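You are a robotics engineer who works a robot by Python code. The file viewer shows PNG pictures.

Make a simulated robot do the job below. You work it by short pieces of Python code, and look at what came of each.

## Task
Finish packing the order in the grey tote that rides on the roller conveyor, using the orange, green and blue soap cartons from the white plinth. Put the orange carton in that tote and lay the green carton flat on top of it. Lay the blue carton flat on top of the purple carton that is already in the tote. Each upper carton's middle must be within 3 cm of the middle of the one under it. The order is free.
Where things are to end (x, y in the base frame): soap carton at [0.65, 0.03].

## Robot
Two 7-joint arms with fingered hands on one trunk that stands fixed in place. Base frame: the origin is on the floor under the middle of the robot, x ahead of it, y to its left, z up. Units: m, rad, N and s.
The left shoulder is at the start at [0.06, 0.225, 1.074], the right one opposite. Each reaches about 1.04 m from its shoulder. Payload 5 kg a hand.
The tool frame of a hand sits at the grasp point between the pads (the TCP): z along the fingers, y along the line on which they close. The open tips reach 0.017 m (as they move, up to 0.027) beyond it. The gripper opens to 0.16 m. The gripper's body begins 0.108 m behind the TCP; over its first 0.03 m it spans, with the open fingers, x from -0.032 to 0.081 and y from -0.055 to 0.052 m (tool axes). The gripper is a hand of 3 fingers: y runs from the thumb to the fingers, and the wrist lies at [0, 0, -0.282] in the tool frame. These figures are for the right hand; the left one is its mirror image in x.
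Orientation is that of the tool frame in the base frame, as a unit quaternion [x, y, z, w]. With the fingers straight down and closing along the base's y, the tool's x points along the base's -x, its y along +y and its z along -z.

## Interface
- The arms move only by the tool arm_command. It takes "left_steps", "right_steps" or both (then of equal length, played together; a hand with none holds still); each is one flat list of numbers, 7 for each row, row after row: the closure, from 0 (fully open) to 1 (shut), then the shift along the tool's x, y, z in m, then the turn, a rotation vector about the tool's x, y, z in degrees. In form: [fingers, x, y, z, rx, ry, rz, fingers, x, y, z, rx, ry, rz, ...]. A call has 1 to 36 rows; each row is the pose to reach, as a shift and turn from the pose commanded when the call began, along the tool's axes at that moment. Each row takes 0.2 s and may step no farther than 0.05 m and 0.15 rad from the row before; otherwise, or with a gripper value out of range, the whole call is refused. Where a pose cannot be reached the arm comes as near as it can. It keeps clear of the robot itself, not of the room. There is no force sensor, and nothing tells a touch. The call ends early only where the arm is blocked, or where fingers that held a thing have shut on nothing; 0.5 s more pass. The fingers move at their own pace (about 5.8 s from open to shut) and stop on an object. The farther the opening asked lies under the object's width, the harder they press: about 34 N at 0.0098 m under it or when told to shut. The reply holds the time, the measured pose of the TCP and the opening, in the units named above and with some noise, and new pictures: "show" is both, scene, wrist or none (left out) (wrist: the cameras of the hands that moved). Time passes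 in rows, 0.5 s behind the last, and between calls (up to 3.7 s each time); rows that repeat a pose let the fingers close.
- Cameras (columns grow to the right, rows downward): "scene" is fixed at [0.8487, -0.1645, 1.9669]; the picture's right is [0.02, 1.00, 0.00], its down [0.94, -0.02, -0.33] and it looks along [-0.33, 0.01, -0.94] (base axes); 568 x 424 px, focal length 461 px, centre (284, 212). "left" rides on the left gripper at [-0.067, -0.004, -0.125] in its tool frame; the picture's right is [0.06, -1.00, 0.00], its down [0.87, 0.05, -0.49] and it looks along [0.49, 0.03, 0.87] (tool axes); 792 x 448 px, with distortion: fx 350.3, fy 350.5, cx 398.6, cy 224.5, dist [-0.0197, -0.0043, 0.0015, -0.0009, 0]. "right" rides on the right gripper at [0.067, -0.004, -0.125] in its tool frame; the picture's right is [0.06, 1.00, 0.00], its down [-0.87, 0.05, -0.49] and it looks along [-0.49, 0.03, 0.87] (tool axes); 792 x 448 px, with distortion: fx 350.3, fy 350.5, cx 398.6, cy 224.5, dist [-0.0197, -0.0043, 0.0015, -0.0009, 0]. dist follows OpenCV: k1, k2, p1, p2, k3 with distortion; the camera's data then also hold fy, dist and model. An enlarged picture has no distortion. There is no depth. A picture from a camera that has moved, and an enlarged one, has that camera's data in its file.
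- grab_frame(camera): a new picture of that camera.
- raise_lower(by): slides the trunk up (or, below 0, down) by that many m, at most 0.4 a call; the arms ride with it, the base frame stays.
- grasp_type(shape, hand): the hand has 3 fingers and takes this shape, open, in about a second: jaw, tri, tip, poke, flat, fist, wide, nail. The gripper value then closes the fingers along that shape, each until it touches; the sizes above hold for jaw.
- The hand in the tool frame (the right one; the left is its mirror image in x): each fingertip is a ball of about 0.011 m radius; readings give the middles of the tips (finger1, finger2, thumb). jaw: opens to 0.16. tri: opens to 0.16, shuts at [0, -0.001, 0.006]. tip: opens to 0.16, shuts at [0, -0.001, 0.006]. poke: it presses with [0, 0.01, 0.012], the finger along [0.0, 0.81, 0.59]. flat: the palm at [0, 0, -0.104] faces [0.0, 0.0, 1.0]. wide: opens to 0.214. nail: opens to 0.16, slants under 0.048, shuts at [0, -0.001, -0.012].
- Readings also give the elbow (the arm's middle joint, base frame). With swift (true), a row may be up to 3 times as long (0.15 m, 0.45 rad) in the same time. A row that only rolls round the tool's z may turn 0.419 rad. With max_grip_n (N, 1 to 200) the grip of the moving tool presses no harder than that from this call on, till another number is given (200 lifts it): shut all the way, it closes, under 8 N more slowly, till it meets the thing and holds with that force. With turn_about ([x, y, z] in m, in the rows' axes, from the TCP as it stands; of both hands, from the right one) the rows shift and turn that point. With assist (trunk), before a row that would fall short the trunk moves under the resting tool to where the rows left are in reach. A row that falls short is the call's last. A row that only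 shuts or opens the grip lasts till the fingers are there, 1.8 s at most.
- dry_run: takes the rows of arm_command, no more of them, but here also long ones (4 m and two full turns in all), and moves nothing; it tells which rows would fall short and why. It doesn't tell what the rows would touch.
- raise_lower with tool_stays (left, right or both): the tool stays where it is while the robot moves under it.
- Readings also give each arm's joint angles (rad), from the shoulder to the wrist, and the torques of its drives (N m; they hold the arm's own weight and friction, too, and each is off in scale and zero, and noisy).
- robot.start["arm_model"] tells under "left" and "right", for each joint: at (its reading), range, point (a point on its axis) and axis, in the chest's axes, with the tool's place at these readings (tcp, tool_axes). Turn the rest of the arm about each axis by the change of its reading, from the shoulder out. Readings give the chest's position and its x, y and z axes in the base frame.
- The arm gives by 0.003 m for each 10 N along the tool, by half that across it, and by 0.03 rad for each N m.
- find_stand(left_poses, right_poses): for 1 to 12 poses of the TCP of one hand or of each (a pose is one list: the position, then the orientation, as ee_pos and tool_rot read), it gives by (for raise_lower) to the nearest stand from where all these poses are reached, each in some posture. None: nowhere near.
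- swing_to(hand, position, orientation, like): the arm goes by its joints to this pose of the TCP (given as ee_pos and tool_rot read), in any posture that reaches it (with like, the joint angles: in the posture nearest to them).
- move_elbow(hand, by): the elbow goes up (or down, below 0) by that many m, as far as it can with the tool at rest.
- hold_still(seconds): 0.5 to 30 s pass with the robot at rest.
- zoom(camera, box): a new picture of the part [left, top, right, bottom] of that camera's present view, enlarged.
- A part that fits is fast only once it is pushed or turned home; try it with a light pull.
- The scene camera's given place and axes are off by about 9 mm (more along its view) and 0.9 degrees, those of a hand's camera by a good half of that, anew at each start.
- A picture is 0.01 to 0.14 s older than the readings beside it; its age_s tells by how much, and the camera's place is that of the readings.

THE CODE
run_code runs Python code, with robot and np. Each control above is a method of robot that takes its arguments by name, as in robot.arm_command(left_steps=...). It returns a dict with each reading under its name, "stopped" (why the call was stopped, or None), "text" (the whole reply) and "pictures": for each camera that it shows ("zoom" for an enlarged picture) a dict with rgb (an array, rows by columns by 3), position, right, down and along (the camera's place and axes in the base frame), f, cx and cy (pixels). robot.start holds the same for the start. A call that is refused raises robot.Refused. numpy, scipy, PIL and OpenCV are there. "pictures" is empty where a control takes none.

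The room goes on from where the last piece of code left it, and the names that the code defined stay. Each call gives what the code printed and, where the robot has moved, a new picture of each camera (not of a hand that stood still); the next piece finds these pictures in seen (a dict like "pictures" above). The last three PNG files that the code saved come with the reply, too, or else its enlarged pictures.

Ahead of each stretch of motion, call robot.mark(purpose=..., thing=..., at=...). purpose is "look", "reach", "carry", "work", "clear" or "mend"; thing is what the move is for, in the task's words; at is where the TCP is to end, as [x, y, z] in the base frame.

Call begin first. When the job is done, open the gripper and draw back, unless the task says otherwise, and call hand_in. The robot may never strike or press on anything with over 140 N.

Request:
begin()

```text
The code runs in /workdir/runs/start0.
time_s: 0.0
left_ee_pos: [0.523, -0.0943, 1.1649]
left_tool_rot: [0.0, 1.0, 0.0, 0.001]
left_width: 0.16
left_shape: jaw
left_fingertips: [[-0.0157, 0.0907, 0.0059], [0.0148, 0.0907, 0.0061], [0.0001, -0.0922, 0.0053]]
left_joint angles: [-0.808, 0.668, -0.117, 1.159, -0.792, 1.881, 1.705]
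left_joint torques: [-9.02, -30.98, -0.13, -13.98, 0.13, -0.06, -0.05]
left_elbow: [0.2527, 0.1397, 1.4149]
right_ee_pos: [0.2071, -0.3049, 1.1678]
right_tool_rot: [0.001, 1.0, 0.001, 0.0]
right_width: 0.1598
right_shape: jaw
right_fingertips: [[0.0146, 0.0904, 0.0068], [-0.0148, 0.09, 0.0064], [0.0001, -0.0917, 0.0047]]
right_joint angles: [-0.108, -0.618, 0.11, 2.208, -0.927, 1.974, -2.026]
right_joint torques: [0.64, 3.73, 1.71, -10.04, 0.04, 0.12, -0.04]
right_elbow: [-0.1431, -0.3619, 1.3964]
trunk travel left (down, up): [-0.462, 0.128]
chest position: [-0.0, -0.0005, 1.0726]
chest axes: [[1.0, 0.0002, 0.0], [-0.0002, 1.0, 0.0001], [0.0, -0.0001, 1.0]]
at 0 s; pictures: scene, right, left
```

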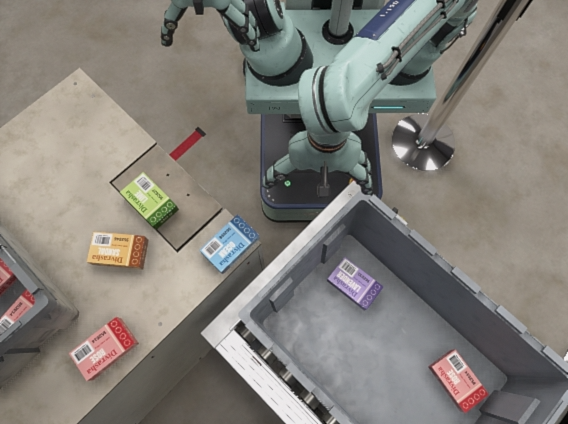

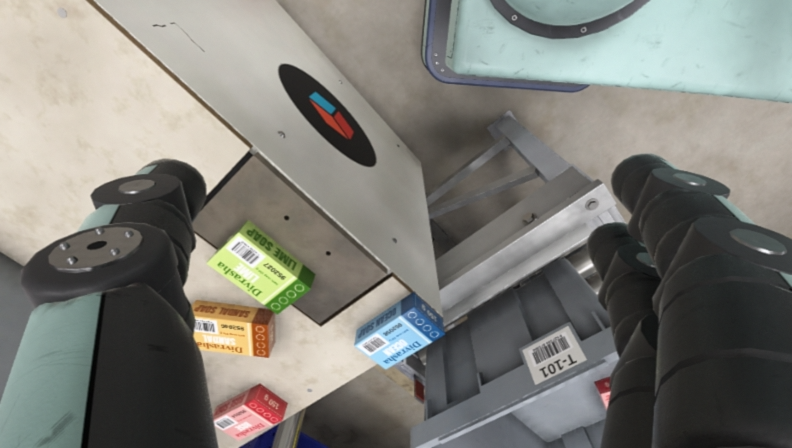

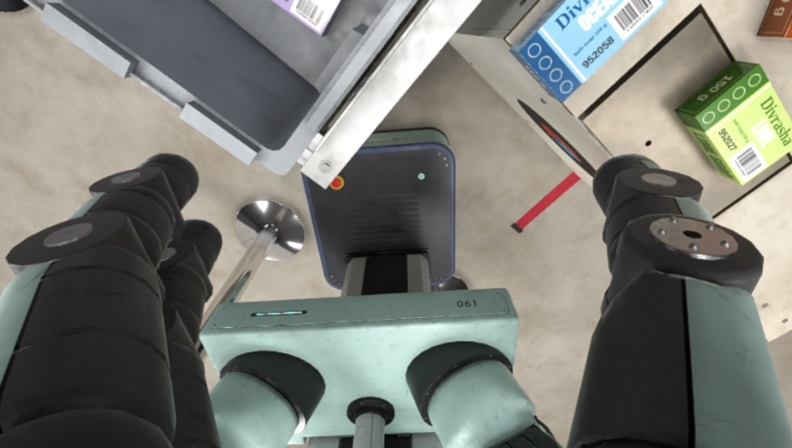

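```python
from PIL import Image
import cv2
print(robot.start.keys())
print(robot.start['arm_model'])
for k,p in robot.start['pictures'].items():
    print(k,{a:b for a,b in p.items() if a!='rgb'})
S0=robot.start['pictures']
z1=robot.zoom(camera='scene',box=[60,140,290,310])
print(z1['text'])
print({a:b for a,b in z1['pictures']['zoom'].items() if a!='rgb'}, z1['pictures']['zoom']['rgb'].shape)
z2=robot.zoom(camera='scene',box=[190,160,568,424])
```

```text
dict_keys(['stopped', 'text', 'time_s', 'left_ee_pos', 'left_tool_rot', 'left_width', 'left_shape', 'left_fingertips', 'left_joint angles', 'left_joint torques', 'left_elbow', 'right_ee_pos', 'right_tool_rot', 'right_width', 'right_shape', 'right_fingertips', 'right_joint angles', 'right_joint torques', 'right_elbow', 'trunk travel left (down, up)', 'chest position', 'chest axes', 'pictures', 'arm_model'])
{'left': {'at': [-0.80879, 0.66776, -0.11676, 1.15907, -0.79238, 1.88146, 1.70466], 'range': [[-2.25147, 2.25147], [-1.46608, 2.05949], [-2.56563, 2.56563], [0.03491, 2.56563], [-2.86234, 2.86234], [-2.86234, 2.86234], [-3.00197, 3.00197]], 'point': [[0.06, 0.1664, -0.1604], [0.06, 0.2249, 0.0001], [0.1115, 0.2067, 0.1075], [0.2559, 0.1382, 0.342], [0.3453, 0.0674, 0.3778], [0.5236, -0.0937, 0.3729], [0.5236, -0.0937, 0.3029]], 'axis': [[0.0, 0.343, 0.9394], [0.7234, 0.6485, -0.2368], [-0.4275, 0.1515, -0.8912], [0.6553, 0.7311, -0.1901], [-0.7418, 0.6703, 0.0208], [0.1153, 0.8583, 0.5001], [-0.0001, 0.0001, 1.0]], 'slides': [False, False, False, False, False, False, False], 'tcp': [0.5236, -0.0937, 0.0911], 'tool_axes': [[-1.0, -0.0002, -0.0001], [-0.0002, 1.0, -0.0001], [0.0001, -0.0001, -1.0]]}, 'right': {'at': [-0.10856, -0.61715, 0.10961, 2.20854, -0.92712, 1.97432, -2.02563], 'range': [[-2.25147, 2.25147], [-1.46608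, 2.05949], [-2.56563, 2.56563], [0.03491, 2.56563], [-2.86234, 2.86234], [-2.86234, 2.86234], [-3.00197, 3.00197]], 'point': [[0.06, -0.1662, -0.1603], [0.06, -0.2247, 0.0001], [-0.0094, -0.2655, 0.0898], [-0.1402, -0.3612, 0.3228], [-0.0289, -0.3504, 0.3653], [0.2067, -0.3044, 0.3761], [0.2067, -0.3043, 0.3061]], 'axis': [[0.0, 0.3428, -0.9394], [-0.1084, 0.9339, 0.3408], [-0.5753, -0.3385, 0.7446], [-0.1964, 0.9409, 0.276], [0.9805, 0.1915, 0.0449], [0.381, 0.7783, -0.4991], [0.0005, 0.0011, -1.0]], 'slides': [False, False, False, False, False, False, False], 'tcp': [0.2068, -0.3041, 0.0943], 'tool_axes': [[-1.0, 0.0005, -0.0005], [0.0005, 1.0, 0.0011], [0.0005, 0.0011, -1.0]]}}
scene {'position': array([ 0.8487, -0.1645,  1.9669]), 'right': array([0.0194, 0.9998, 0.    ]), 'down': array([ 0.9446, -0.0184, -0.3277]), 'along': array([-0.3276,  0.0064, -0.9448]), 'f': 461.1, 'cx': 284.0, 'cy': 212.0, 'age_s': 0.119}
right {'position': array([ 0.1399, -0.3085,  1.2923]), 'right': array([-0.0629,  0.998 ,  0.0021]), 'down': array([0.8688, 0.0537, 0.4922]), 'along': array([ 0.4912,  0.0328, -0.8705]), 'f': 350.3, 'cx': 398.6, 'cy': 224.5, 'fy': 350.5, 'dist': array([-0.0197, -0.0043,  0.0015, -0.0009,  0.    ]), 'model': 'radial', 'age_s': 0.041}
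left {'position': array([ 0.5903, -0.0988,  1.29  ]), 'right': array([-0.0618, -0.9981, -0.    ]), 'down': array([-0.8681,  0.0537,  0.4936]), 'along': array([-0.4927,  0.0306, -0.8697]), 'f': 350.3, 'cx': 398.6, 'cy': 224.5, 'fy': 350.5, 'dist': array([-0.0197, -0.0043,  0.0015, -0.0009,  0.    ]), 'model': 'radial', 'age_s': 0.043}
2.47 times; it has an f, cx and cy of its own
{'position': array([ 0.8487, -0.1645,  1.9669]), 'right': array([0.0194, 0.9998, 0.    ]), 'down': array([ 0.9446, -0.0184, -0.3277]), 'along': array([-0.3276,  0.0064, -0.9448]), 'f': 1138.6, 'cx': 553.2, 'cy': 179.9, 'age_s': 0.119} (424, 568, 3)
at 0 s; pictures: 002_zoom.png, 003_zoom.png
```

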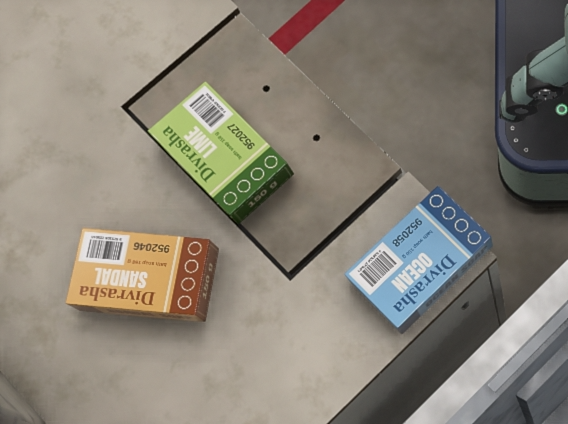

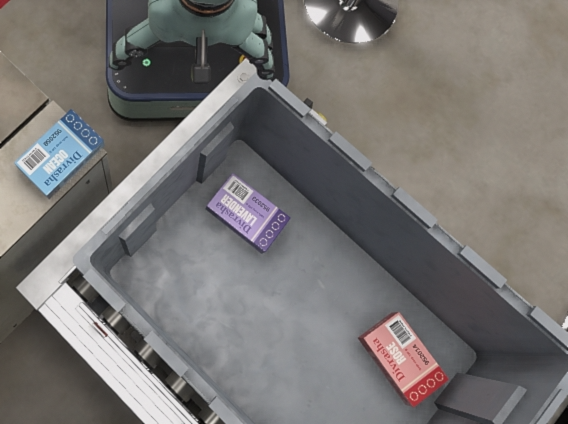

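```python
Z={}
def zoom(name,cam,box):
    r=robot.zoom(camera=cam,box=box)
    p=r['pictures']['zoom']; Z[name]=p
    return p
def sheet(names,fn,scale=1):
    ims=[Z[n]['rgb'] for n in names]
    h=max(i.shape[0] for i in ims)
    ims=[np.pad(i,((0,h-i.shape[0]),(0,0),(0,0))) for i in ims]
    im=np.hstack(ims)
    Image.fromarray(im.astype(np.uint8)).resize((int(im.shape[1]*scale),int(im.shape[0]*scale))).save(fn)
def save(name,scale=2):
    im=Z[name]['rgb']
    Image.fromarray(im.astype(np.uint8)).resize((int(im.shape[1]*scale),int(im.shape[0]*scale)),Image.BICUBIC).save(name+'.png')
zoom('s_blue','scene',[185,208,280,279])
zoom('s_green','scene',[102,165,197,236])
zoom('s_orange','scene',[70,215,165,286])
for n in ['s_blue','s_green','s_orange']: save(n); print(Z[n]['rgb'].shape)
```

```text
(424, 568, 3)
(424, 568, 3)
(424, 568, 3)
at 0 s; pictures: s_blue.png, s_green.png, s_orange.png
```

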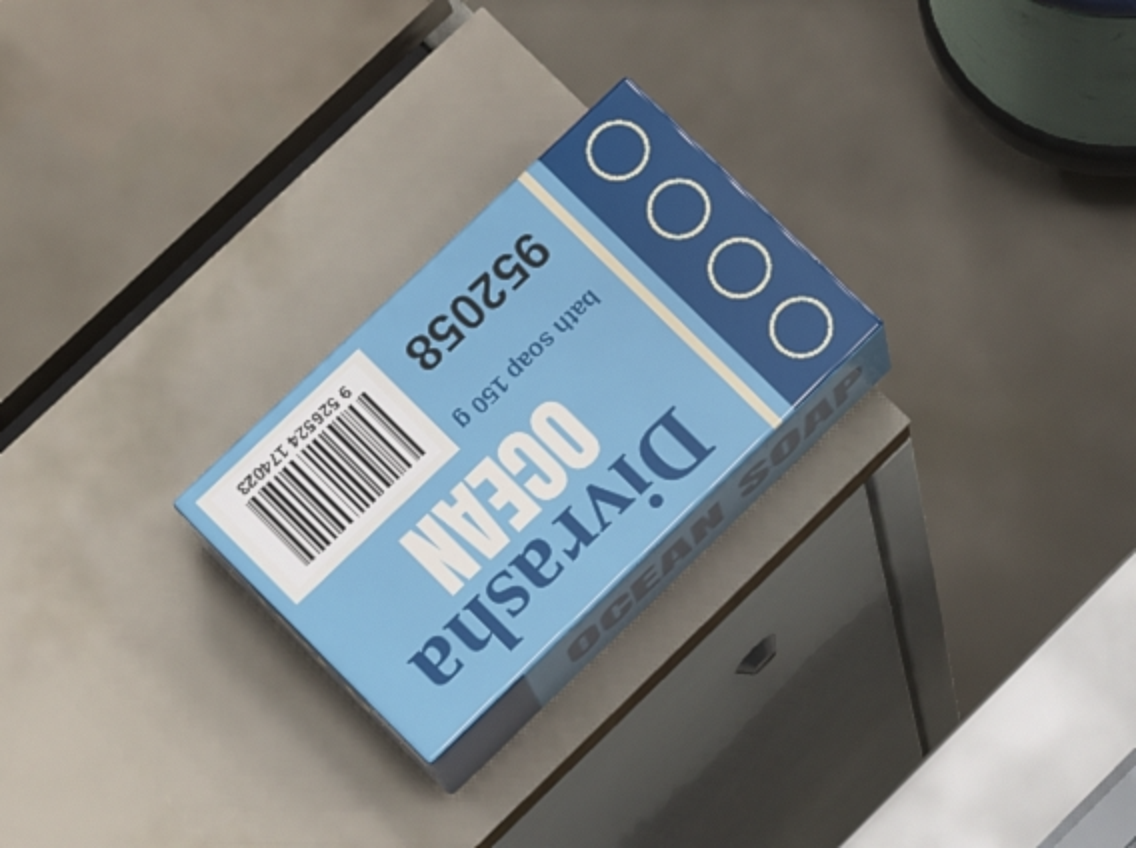

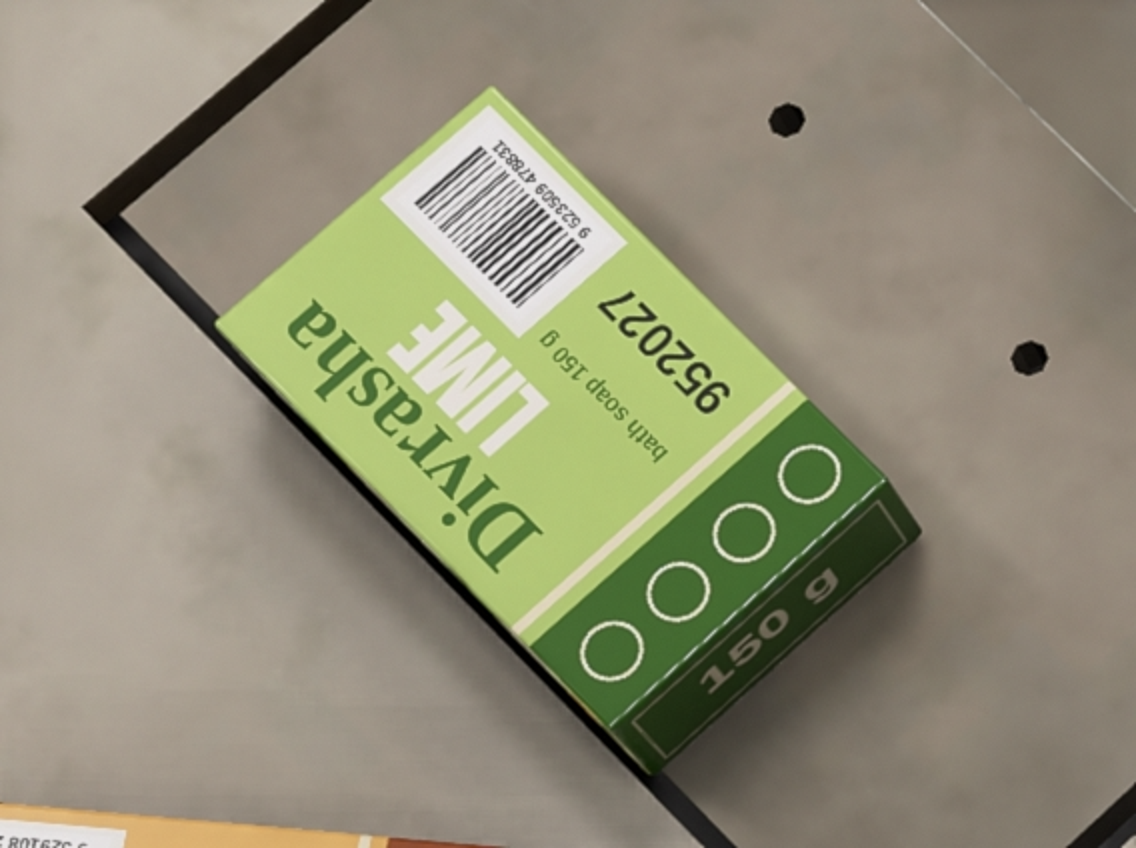

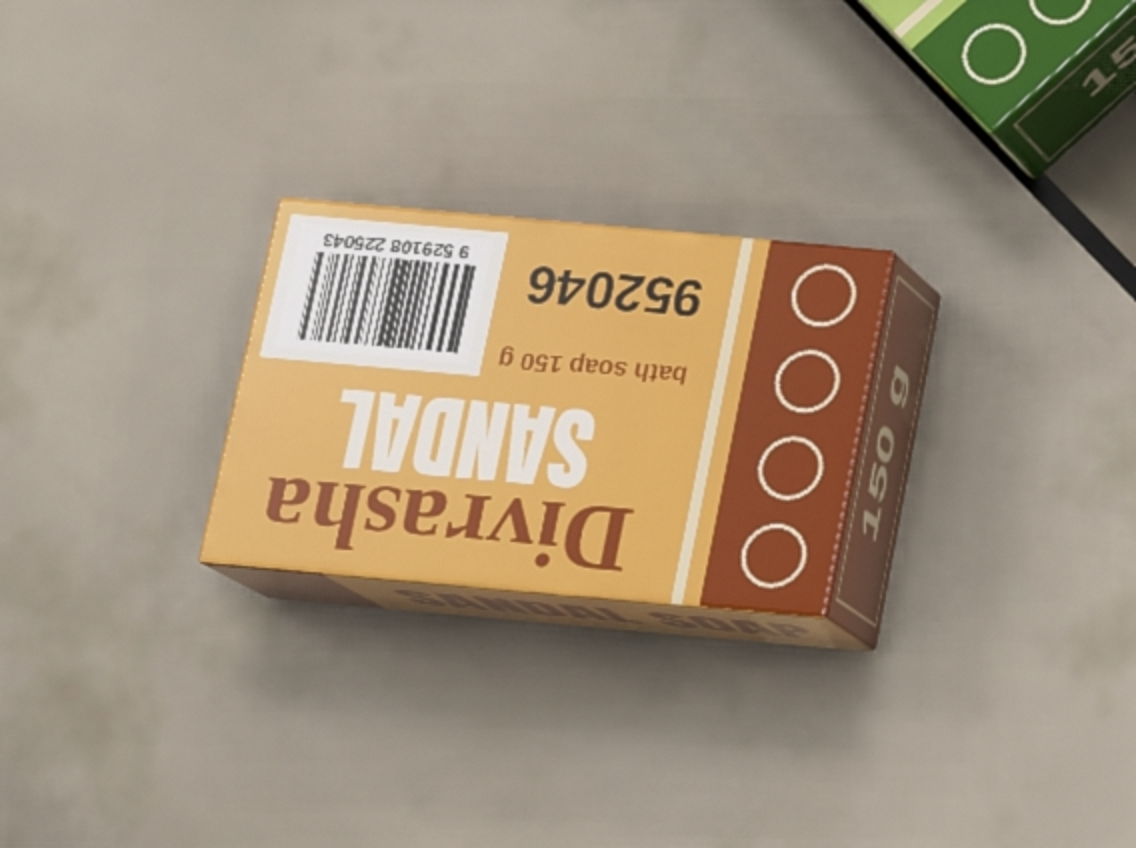

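```python
zoom('r_blue','right',[320,285,480,375])
zoom('r_green','right',[170,213,350,318])
zoom('r_orange','right',[160,285,320,375])
for n in ['r_blue','r_green','r_orange']: save(n,1.5); print(Z[n]['rgb'].shape)
```

```text
(447, 792, 3)
(447, 792, 3)
(447, 792, 3)
at 0 s; pictures: r_blue.png, r_green.png, r_orange.png
```

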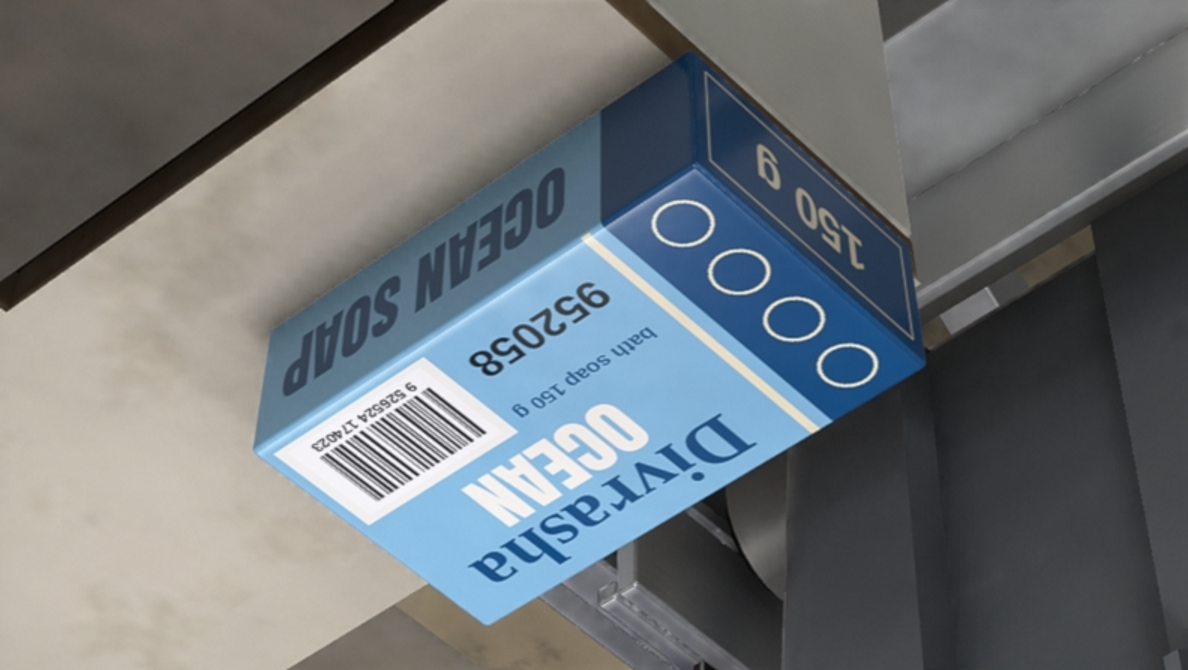

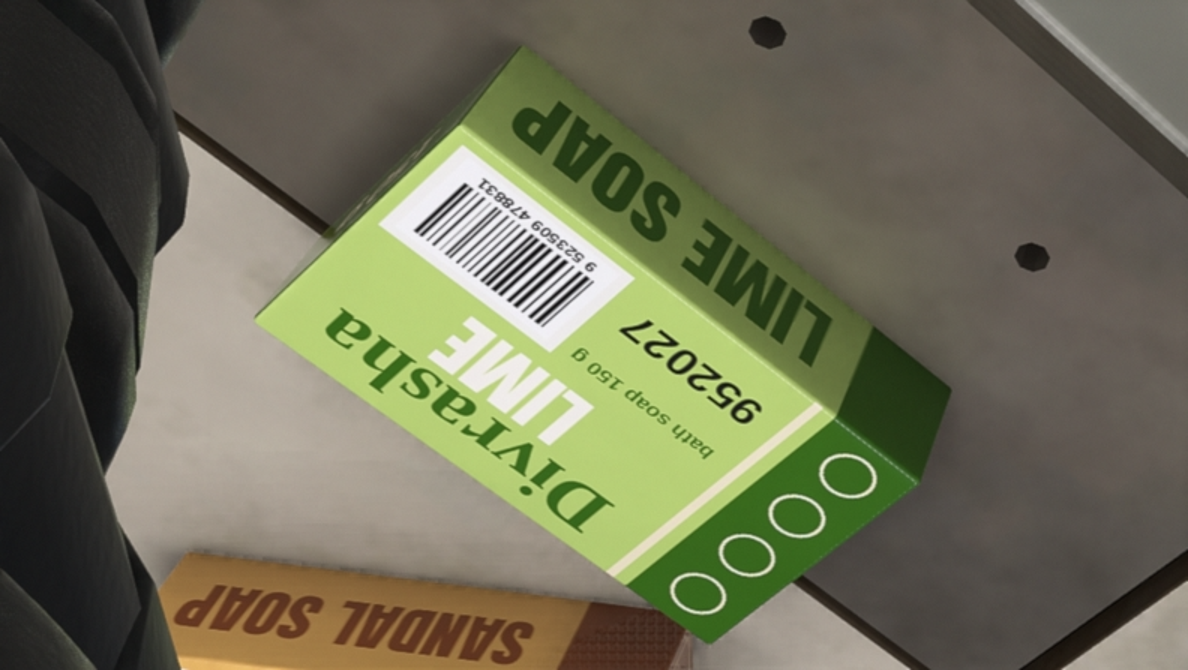

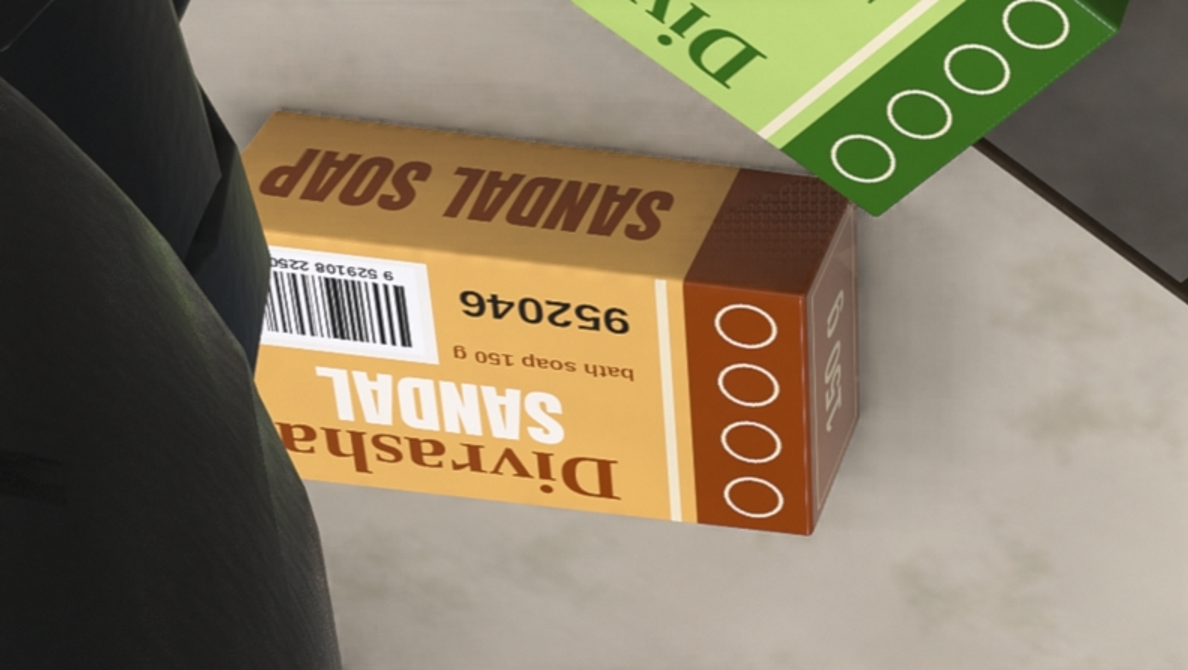

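```python
zoom('l_green','left',[560,55,792,190])
zoom('l_blue','left',[490,0,690,112])
zoom('s_purple','scene',[308,247,403,318])
for n in ['l_green','l_blue']: save(n,1.5); print(Z[n]['rgb'].shape)
save('s_purple')
```

```text
(447, 792, 3)
(447, 792, 3)
at 0 s; pictures: l_green.png, l_blue.png, s_purple.png
```

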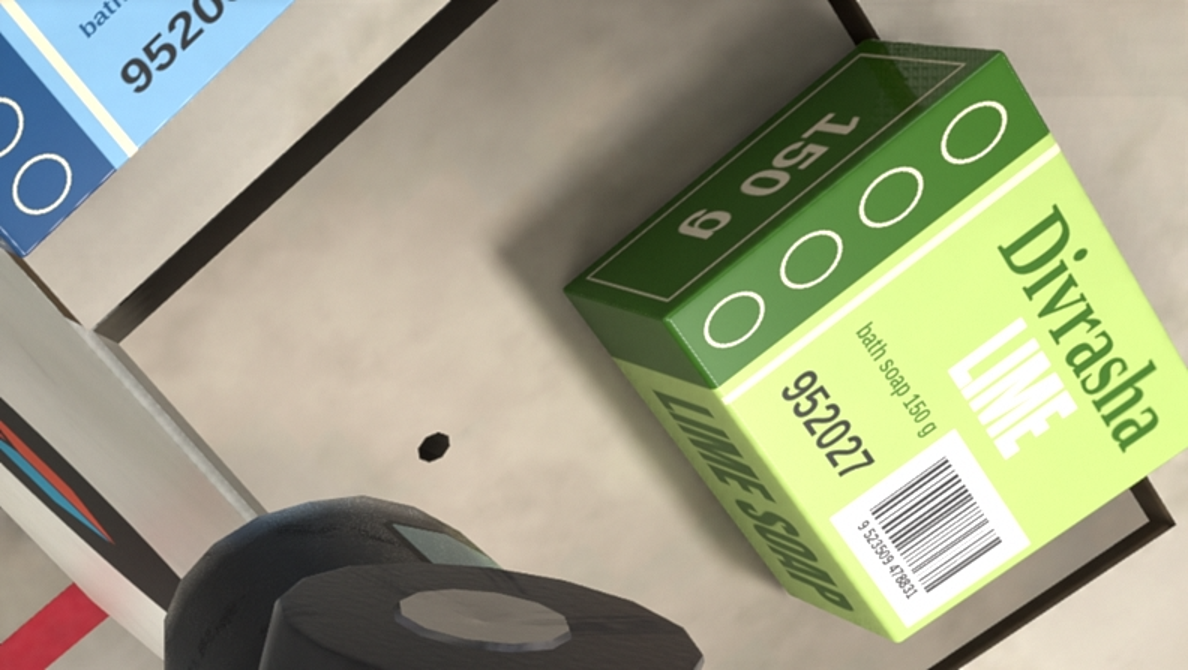

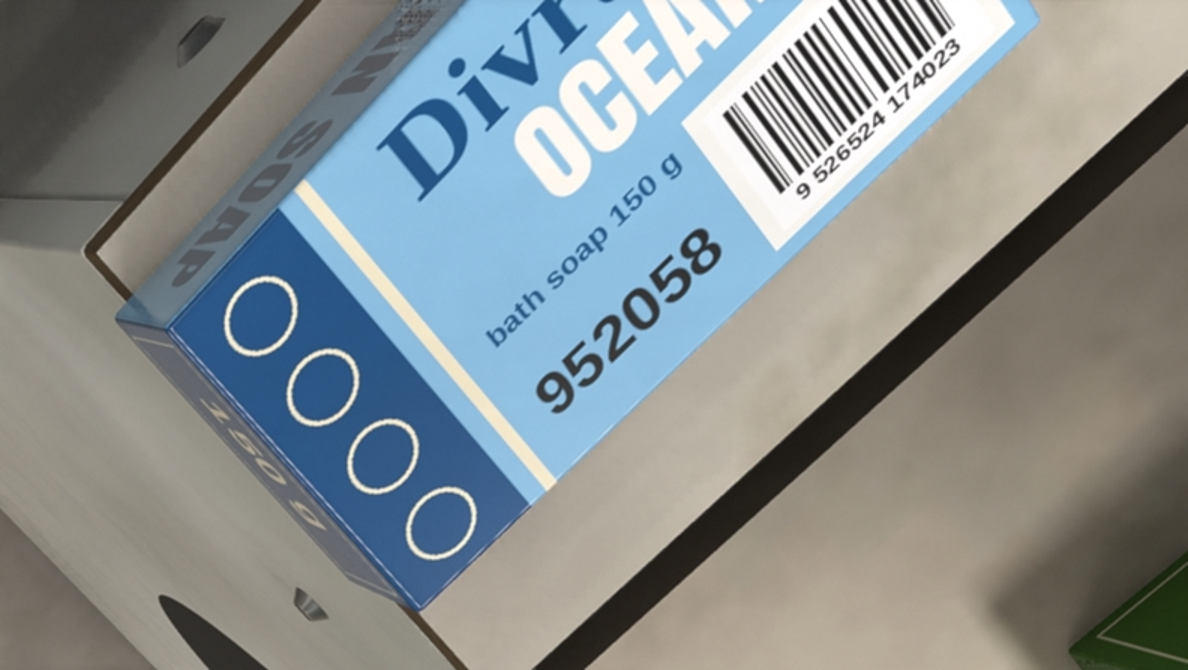

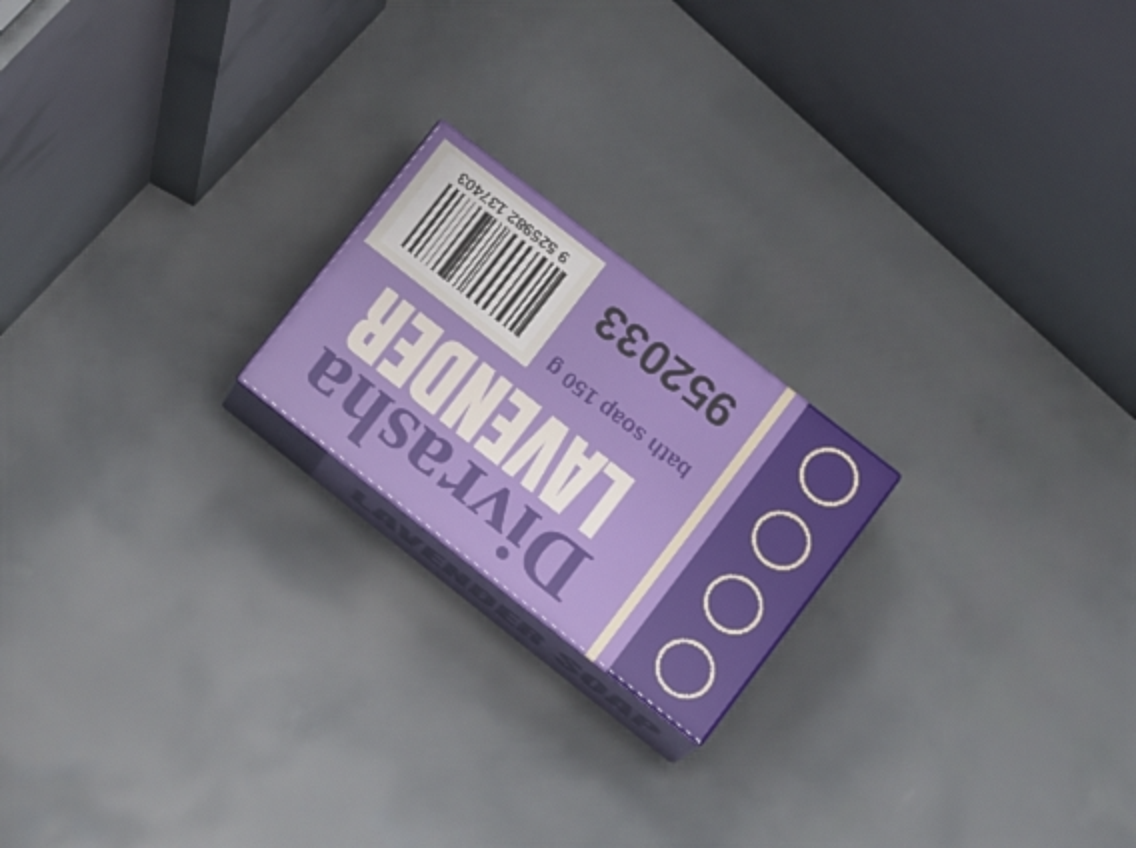

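```python
zoom('l_purple','left',[230,0,390,90])
zoom('l_tote','left',[100,0,460,203])
zoom('s_tote1','scene',[300,170,442,276])
for n in ['l_purple','l_tote']: save(n,1.5); print(Z[n]['rgb'].shape)
save('s_tote1')
```

```text
(447, 792, 3)
(447, 792, 3)
at 0 s; pictures: l_purple.png, l_tote.png, s_tote1.png
```

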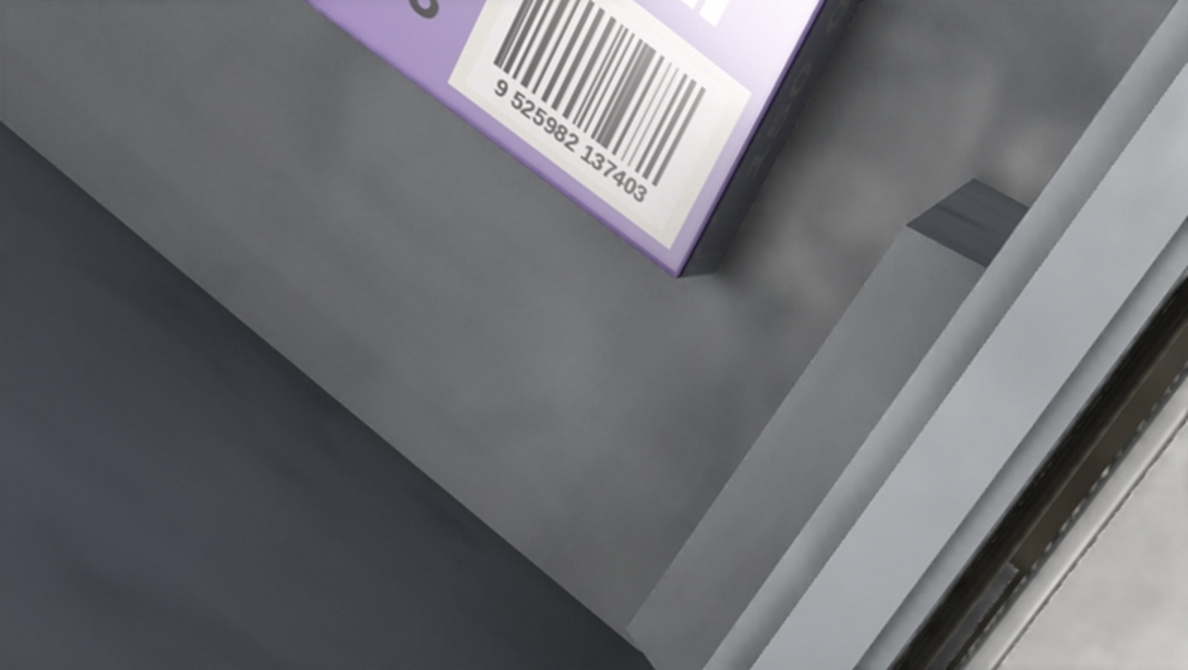

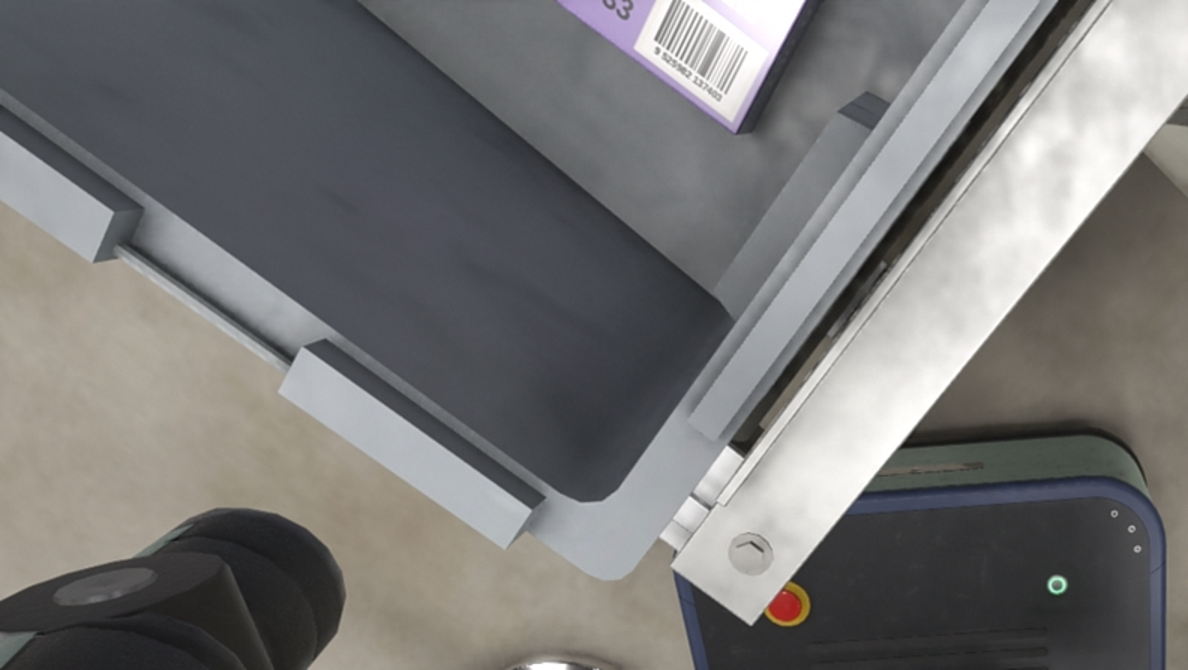

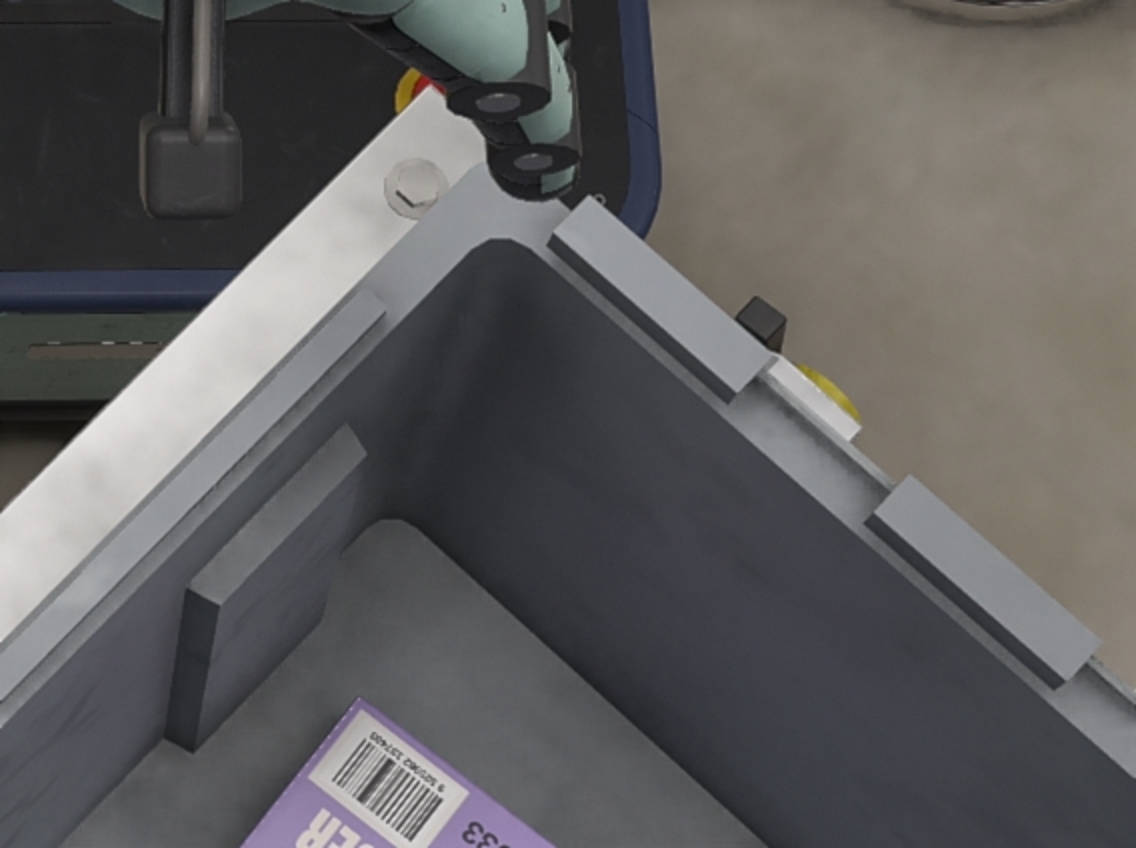

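```python
zoom('s_tote2','scene',[195,260,415,424])
zoom('s_tote3','scene',[348,260,568,424])
zoom('r_tote','right',[340,160,792,448])
save('s_tote2');save('s_tote3');save('r_tote',1.5)
```

```text
at 0 s; pictures: s_tote2.png, s_tote3.png, r_tote.png
```

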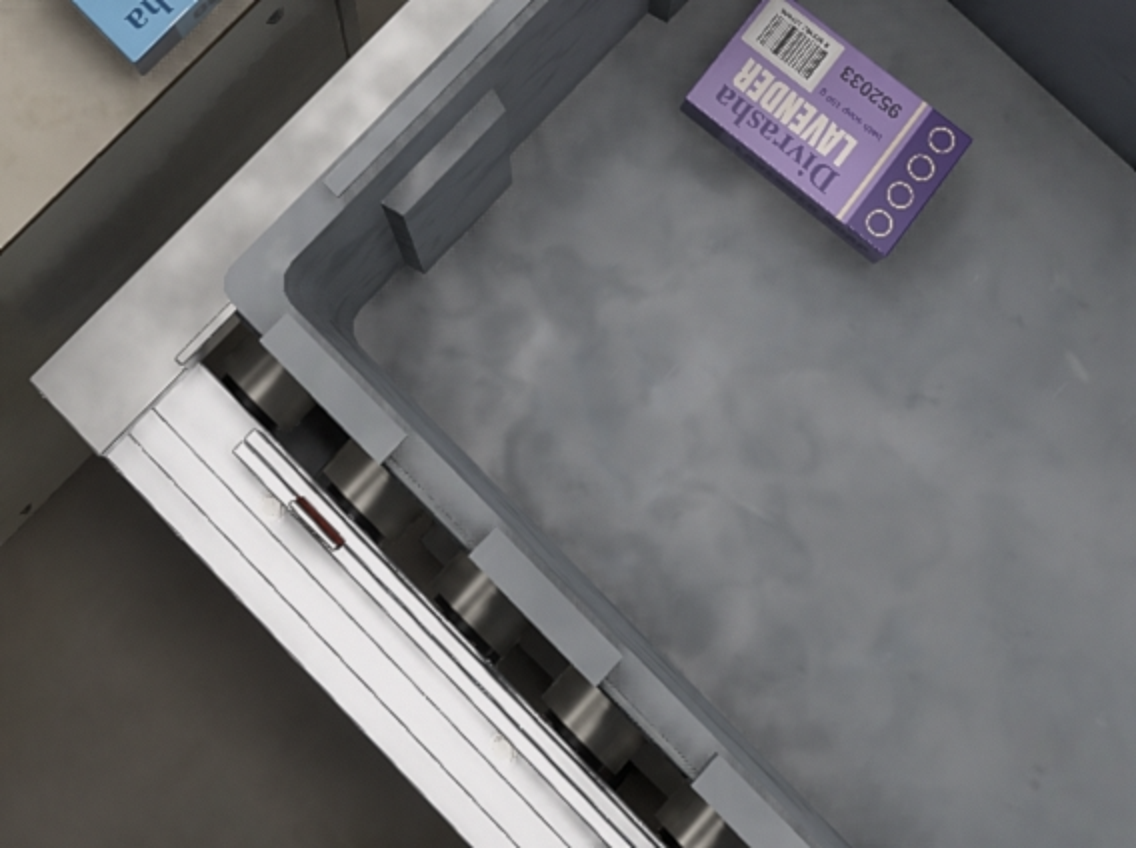

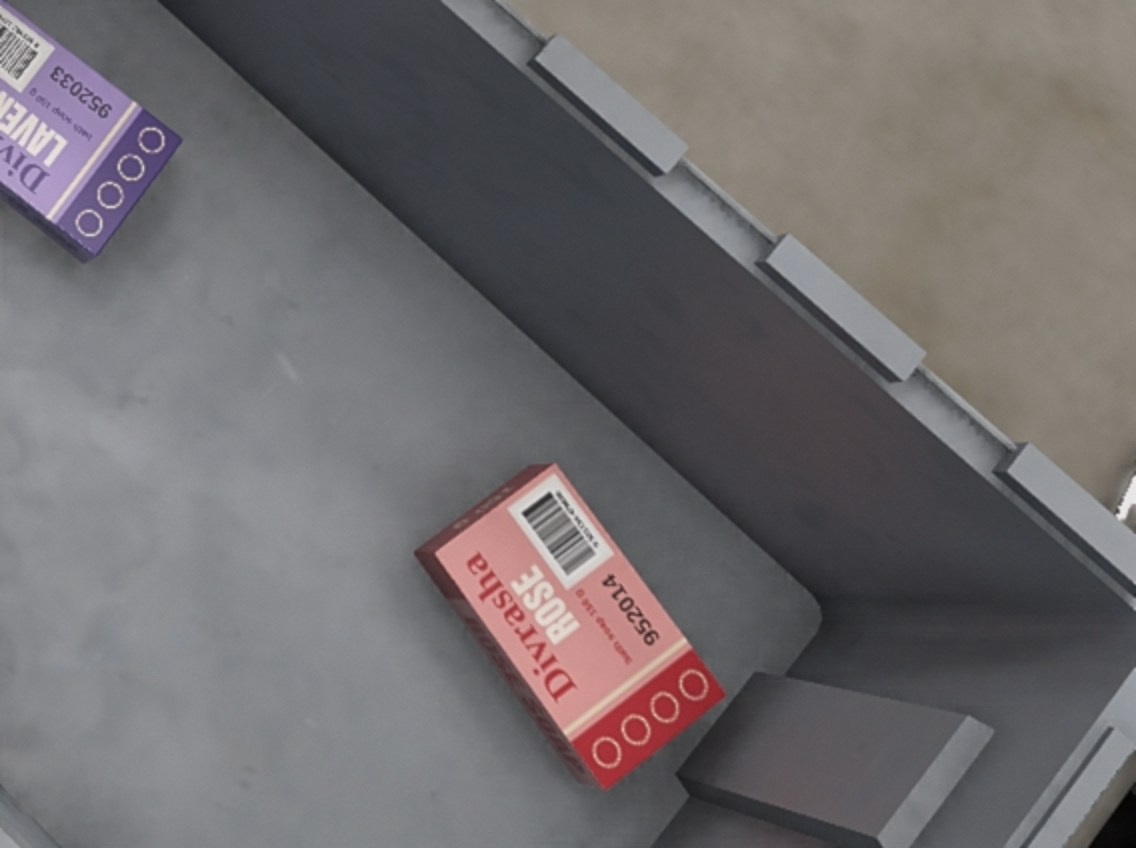

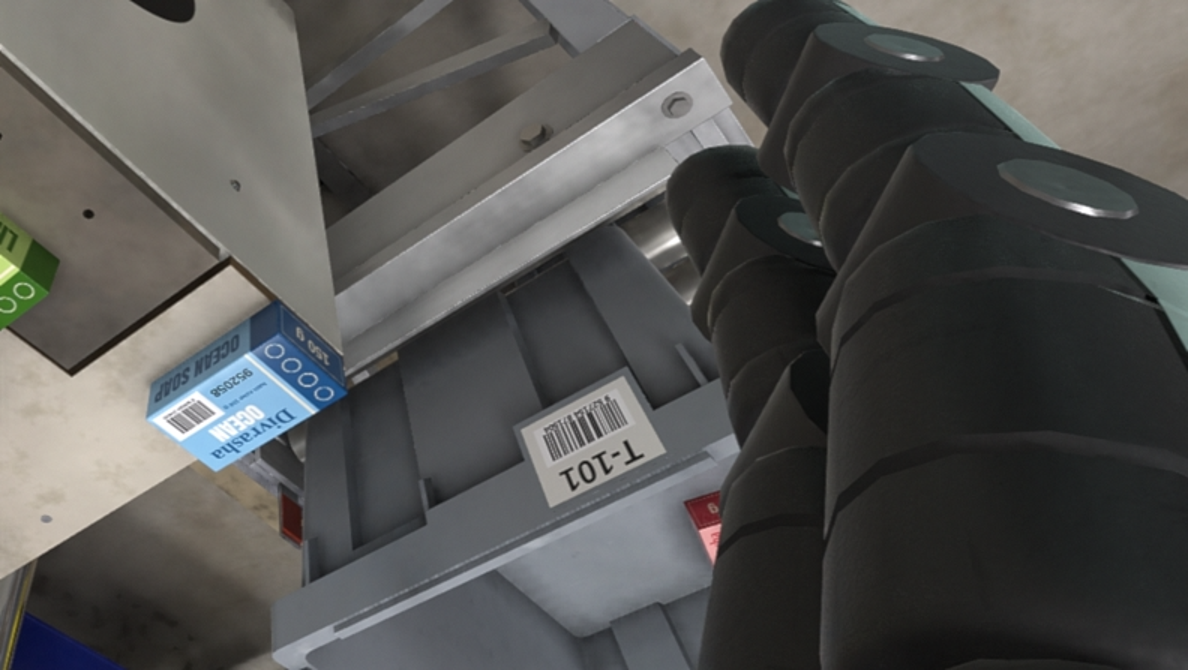

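```python
from scipy.optimize import least_squares
from scipy.spatial.transform import Rotation as Rot
SC={'s':2.0,'r':1.5,'l':1.5}
obs=[]
def add(name,**k):
    for v,uv in k.items(): obs.append((name,v,np.array(uv,float)/SC[v[0]]))
add('blue.A',s_blue=(175,503),r_blue=(254,449),l_blue=(1040,17))
add('blue.B',s_blue=(627,77),r_blue=(698,164),l_blue=(421,610))
add('blue.C',s_blue=(884,324),r_blue=(926,365),l_blue=(168,329))
add('blue.D',s_blue=(430,765),r_blue=(487,626))
add('blue.a',r_blue=(272,331));add('blue.b',r_blue=(690,51));add('blue.c',s_blue=(890,367),r_blue=(912,238),l_blue=(115,319));add('blue.d',s_blue=(449,795))
add('green.A',s_green=(492,86),r_green=(461,124),l_green=(897,642))
add('green.B',s_green=(886,479),r_green=(919,484),l_green=(668,319))
add('green.C',s_green=(609,725),r_green=(709,645),l_green=(1002,51))
add('green.D',s_green=(216,324),r_green=(254,320))
add('green.a',r_green=(523,45),l_green=(783,588));add('green.b',s_green=(922,532),r_green=(952,389),l_green=(564,290));add('green.c',s_green=(652,775),l_green=(866,41))
add('orange.A',s_orange=(280,199));add('orange.B',s_orange=(894,251),r_orange=(806,294));add('orange.C',s_orange=(826,615),r_orange=(809,536));add('orange.D',s_orange=(200,562))
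add('orange.a',r_orange=(276,112));add('orange.b',s_orange=(940,297));add('orange.c',s_orange=(876,649),r_orange=(858,417));add('orange.d',s_orange=(270,597))
add('purple.A',s_purple=(441,120),l_purple=(679,277));add('purple.B',s_purple=(901,474));add('purple.C',s_purple=(700,744));add('purple.D',s_purple=(238,380))
add('purple.a',l_purple=(718,271));add('purple.c',s_purple=(675,762));add('purple.d',s_purple=(222,404))
add('h1',s_green=(786,120),r_green=(767,32));add('h2',s_green=(1029,357),r_green=(1032,257),l_green=(433,447))
add('pc',s_green=(83,207),l_green=(1175,523))
add('bolt',s_tote1=(415,188),l_tote=(751,553),r_tote=(677,104))
add('k1',s_tote1=(590,195),l_tote=(507,549));add('k2',s_tote1=(553,233),l_tote=(532,512));add('k3',s_tote1=(737,393),l_tote=(303,347));add('k4',s_tote1=(775,355),l_tote=(278,391))
add('k5',s_tote1=(911,476),l_tote=(94,262));add('k6',s_tote1=(874,513),l_tote=(113,212))
add('pt',s_tote1=(218,604),l_purple=(906,225));add('pb',s_tote1=(193,752),l_purple=(974,178))
add('lab1',s_purple=(447,138),l_purple=(670,250));add('lab2',s_purple=(605,262),l_purple=(448,82));add('lab3',s_purple=(365,242),l_purple=(752,94))
add('plc',s_blue=(910,424),l_blue=(84,251))
CORN={'A':(-1,1),'B':(1,1),'C':(1,-1),'D':(-1,-1)}
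def corner(box,dim,c):
    sx,sy=CORN[c.upper()]
    x,y,z,t=box
    u=np.array([np.cos(t),np.sin(t),0]);v=np.array([-np.sin(t),np.cos(t),0])
    return np.array([x,y,z+(dim[2] if c.isupper() else 0)])+u*sx*dim[0]/2+v*sy*dim[1]/2
def camRt(p,d=np.zeros(6)):
    R=np.array([p['right'],p['down'],p['along']]).T
    U,_,Vt=np.linalg.svd(R);R=U@Vt
    return R@Rot.from_rotvec(d[3:]).as_matrix(), np.array(p['position'])+R@d[:3]
def proj(p,X,d=np.zeros(6)):
    R,t=camRt(p,d); q=(np.asarray(X)-t)@R
    x=q[...,0]/q[...,2];y=q[...,1]/q[...,2]
    if 'dist' in p and p['dist'] is not None:
        k1,k2,p1,p2,k3=p['dist'];r2=x*x+y*y;s=1+k1*r2+k2*r2*r2
        x,y=x*s+2*p1*x*y+p2*(r2+2*x*x), y*s+p1*(r2+2*y*y)+2*p2*x*y
    return np.stack([p['f']*x+p['cx'],p.get('fy',p['f'])*y+p['cy']],-1)
def back(p,uv,z,d=np.zeros(6)):
    R,t=camRt(p,d)
    xy=np.array([(uv[0]-p['cx'])/p['f'],(uv[1]-p['cy'])/p.get('fy',p['f'])])
    if 'dist' in p and p['dist'] is not None:
        xy=cv2.undistortPoints(xy.reshape(1,1,2),np.eye(3),np.array(p['dist'])).ravel()
    r=R@np.array([xy[0],xy[1],1]); return t+r*(z-t[2])/r[2]
def solve(obs,init):
    boxes=list(init)
    pts=sorted({n for n,_,_ in obs if '.' not in n})
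    x0=np.r_[np.zeros(18),[.105,.065,.035],np.concatenate([init[b] for b in boxes]),np.tile([.5,-.2,.85],len(pts))]
    def un(x):
        D={c:x[6*i:6*i+6] for i,c in enumerate('srl')}
        dim=x[18:21];B={b:x[21+4*i:25+4*i] for i,b in enumerate(boxes)}
        o=21+4*len(boxes);P={n:x[o+3*i:o+3*i+3] for i,n in enumerate(pts)}
        return D,dim,B,P
    def res(x):
        D,dim,B,P=un(x);r=[]
        for n,v,uv in obs:
            X=corner(B[n.split('.')[0]],dim,n.split('.')[1]) if '.' in n else P[n]
            dist=np.linalg.norm(X-Z[v]['position'])
            sig=np.hypot(1.0,0.0004*Z[v]['f']/dist)
            r+=list((proj(Z[v],X,D[v[0]])-uv)/sig)
        for c in 'srl':
            k=1 if c=='s' else .55
            r+=list(D[c][:3]/(k*np.array([.005,.005,.008])))+list(D[c][3:]/(k*np.radians(.55)))
        return np.array(r)
    s=least_squares(res,x0,loss='soft_l1')
    cov=np.linalg.pinv(s.jac.T@s.jac)
    D,dim,B,P=un(s.x); sd=un(np.sqrt(np.diag(cov)))
    r=res(s.x)
    print('rms',r.std(),'worst',[(obs[i//2][:2],round(r[i],1)) for i in np.argsort(-abs(r[:2*len(obs)]))[:4]])
    for c in D: print(c,(D[c][:3]*1000).round(1),np.degrees(D[c][3:]).round(2))
    print('dim',dim.round(4))
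    for b in B: print(b,B[b][:3].round(4),round(np.degrees(B[b][3]),1),sd[2][b].round(4))
    return D,dim,B,P
init={'blue':[.53,-.3,.88,2.3],'green':[.43,-.5,.88,.8],'orange':[.55,-.57,.88,1.5],'purple':[.6,.02,.75,.9]}
D,dim,B,P=solve(obs,init)
for n in P: print(n,P[n].round(4))
```

```text
rms 0.6319334640279569 worst [(('blue.c', 'r_blue'), np.float64(3.3)), (('green.a', 'l_green'), np.float64(2.5)), (('green.a', 'l_green'), np.float64(2.2)), (('blue.c', 'r_blue'), np.float64(-1.5))]
s [ 3.3  0.5 -2.5] [-0.86 -0.01 -0.39]
r [-2.9  0.9  4.1] [ 0.06 -0.42 -0.13]
l [-1.1  2.4  1.1] [-0.38 -0.57  0.74]
dim [0.1249 0.0744 0.0345]
blue [ 0.572  -0.2863  0.8633] 135.0 [0.0033 0.0031 0.0049 0.0055]
green [ 0.458  -0.4894  0.865 ] 44.9 [0.0034 0.0039 0.0049 0.0055]
orange [ 0.5843 -0.5556  0.8639] 84.3 [0.0039 0.0043 0.005  0.0059]
purple [0.6506 0.0305 0.7347] 50.3 [0.004  0.0035 0.0065 0.0063]
bolt [0.3905 0.0413 0.737 ]
h1 [ 0.3812 -0.4539  0.8648]
h2 [ 0.4366 -0.3983  0.8647]
k1 [0.4844 0.0507 0.9813]
k2 [0.496  0.0389 0.984 ]
k3 [0.5444 0.0872 0.9833]
k4 [0.5336 0.0989 0.9825]
k5 [0.5687 0.1341 0.9811]
k6 [0.5797 0.1222 0.9832]
lab1 [0.5864 0.0072 0.77  ]
lab2 [0.6149 0.0405 0.772 ]
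lab3 [ 0.6091 -0.0117  0.7685]
pb [ 0.5936 -0.0464  0.7383]
pc [ 0.3997 -0.604   0.8648]
plc [ 0.5652 -0.2114  0.8554]
pt [ 0.5872 -0.0538  0.9183]
at 0 s; pictures: none, as the robot has not moved
```

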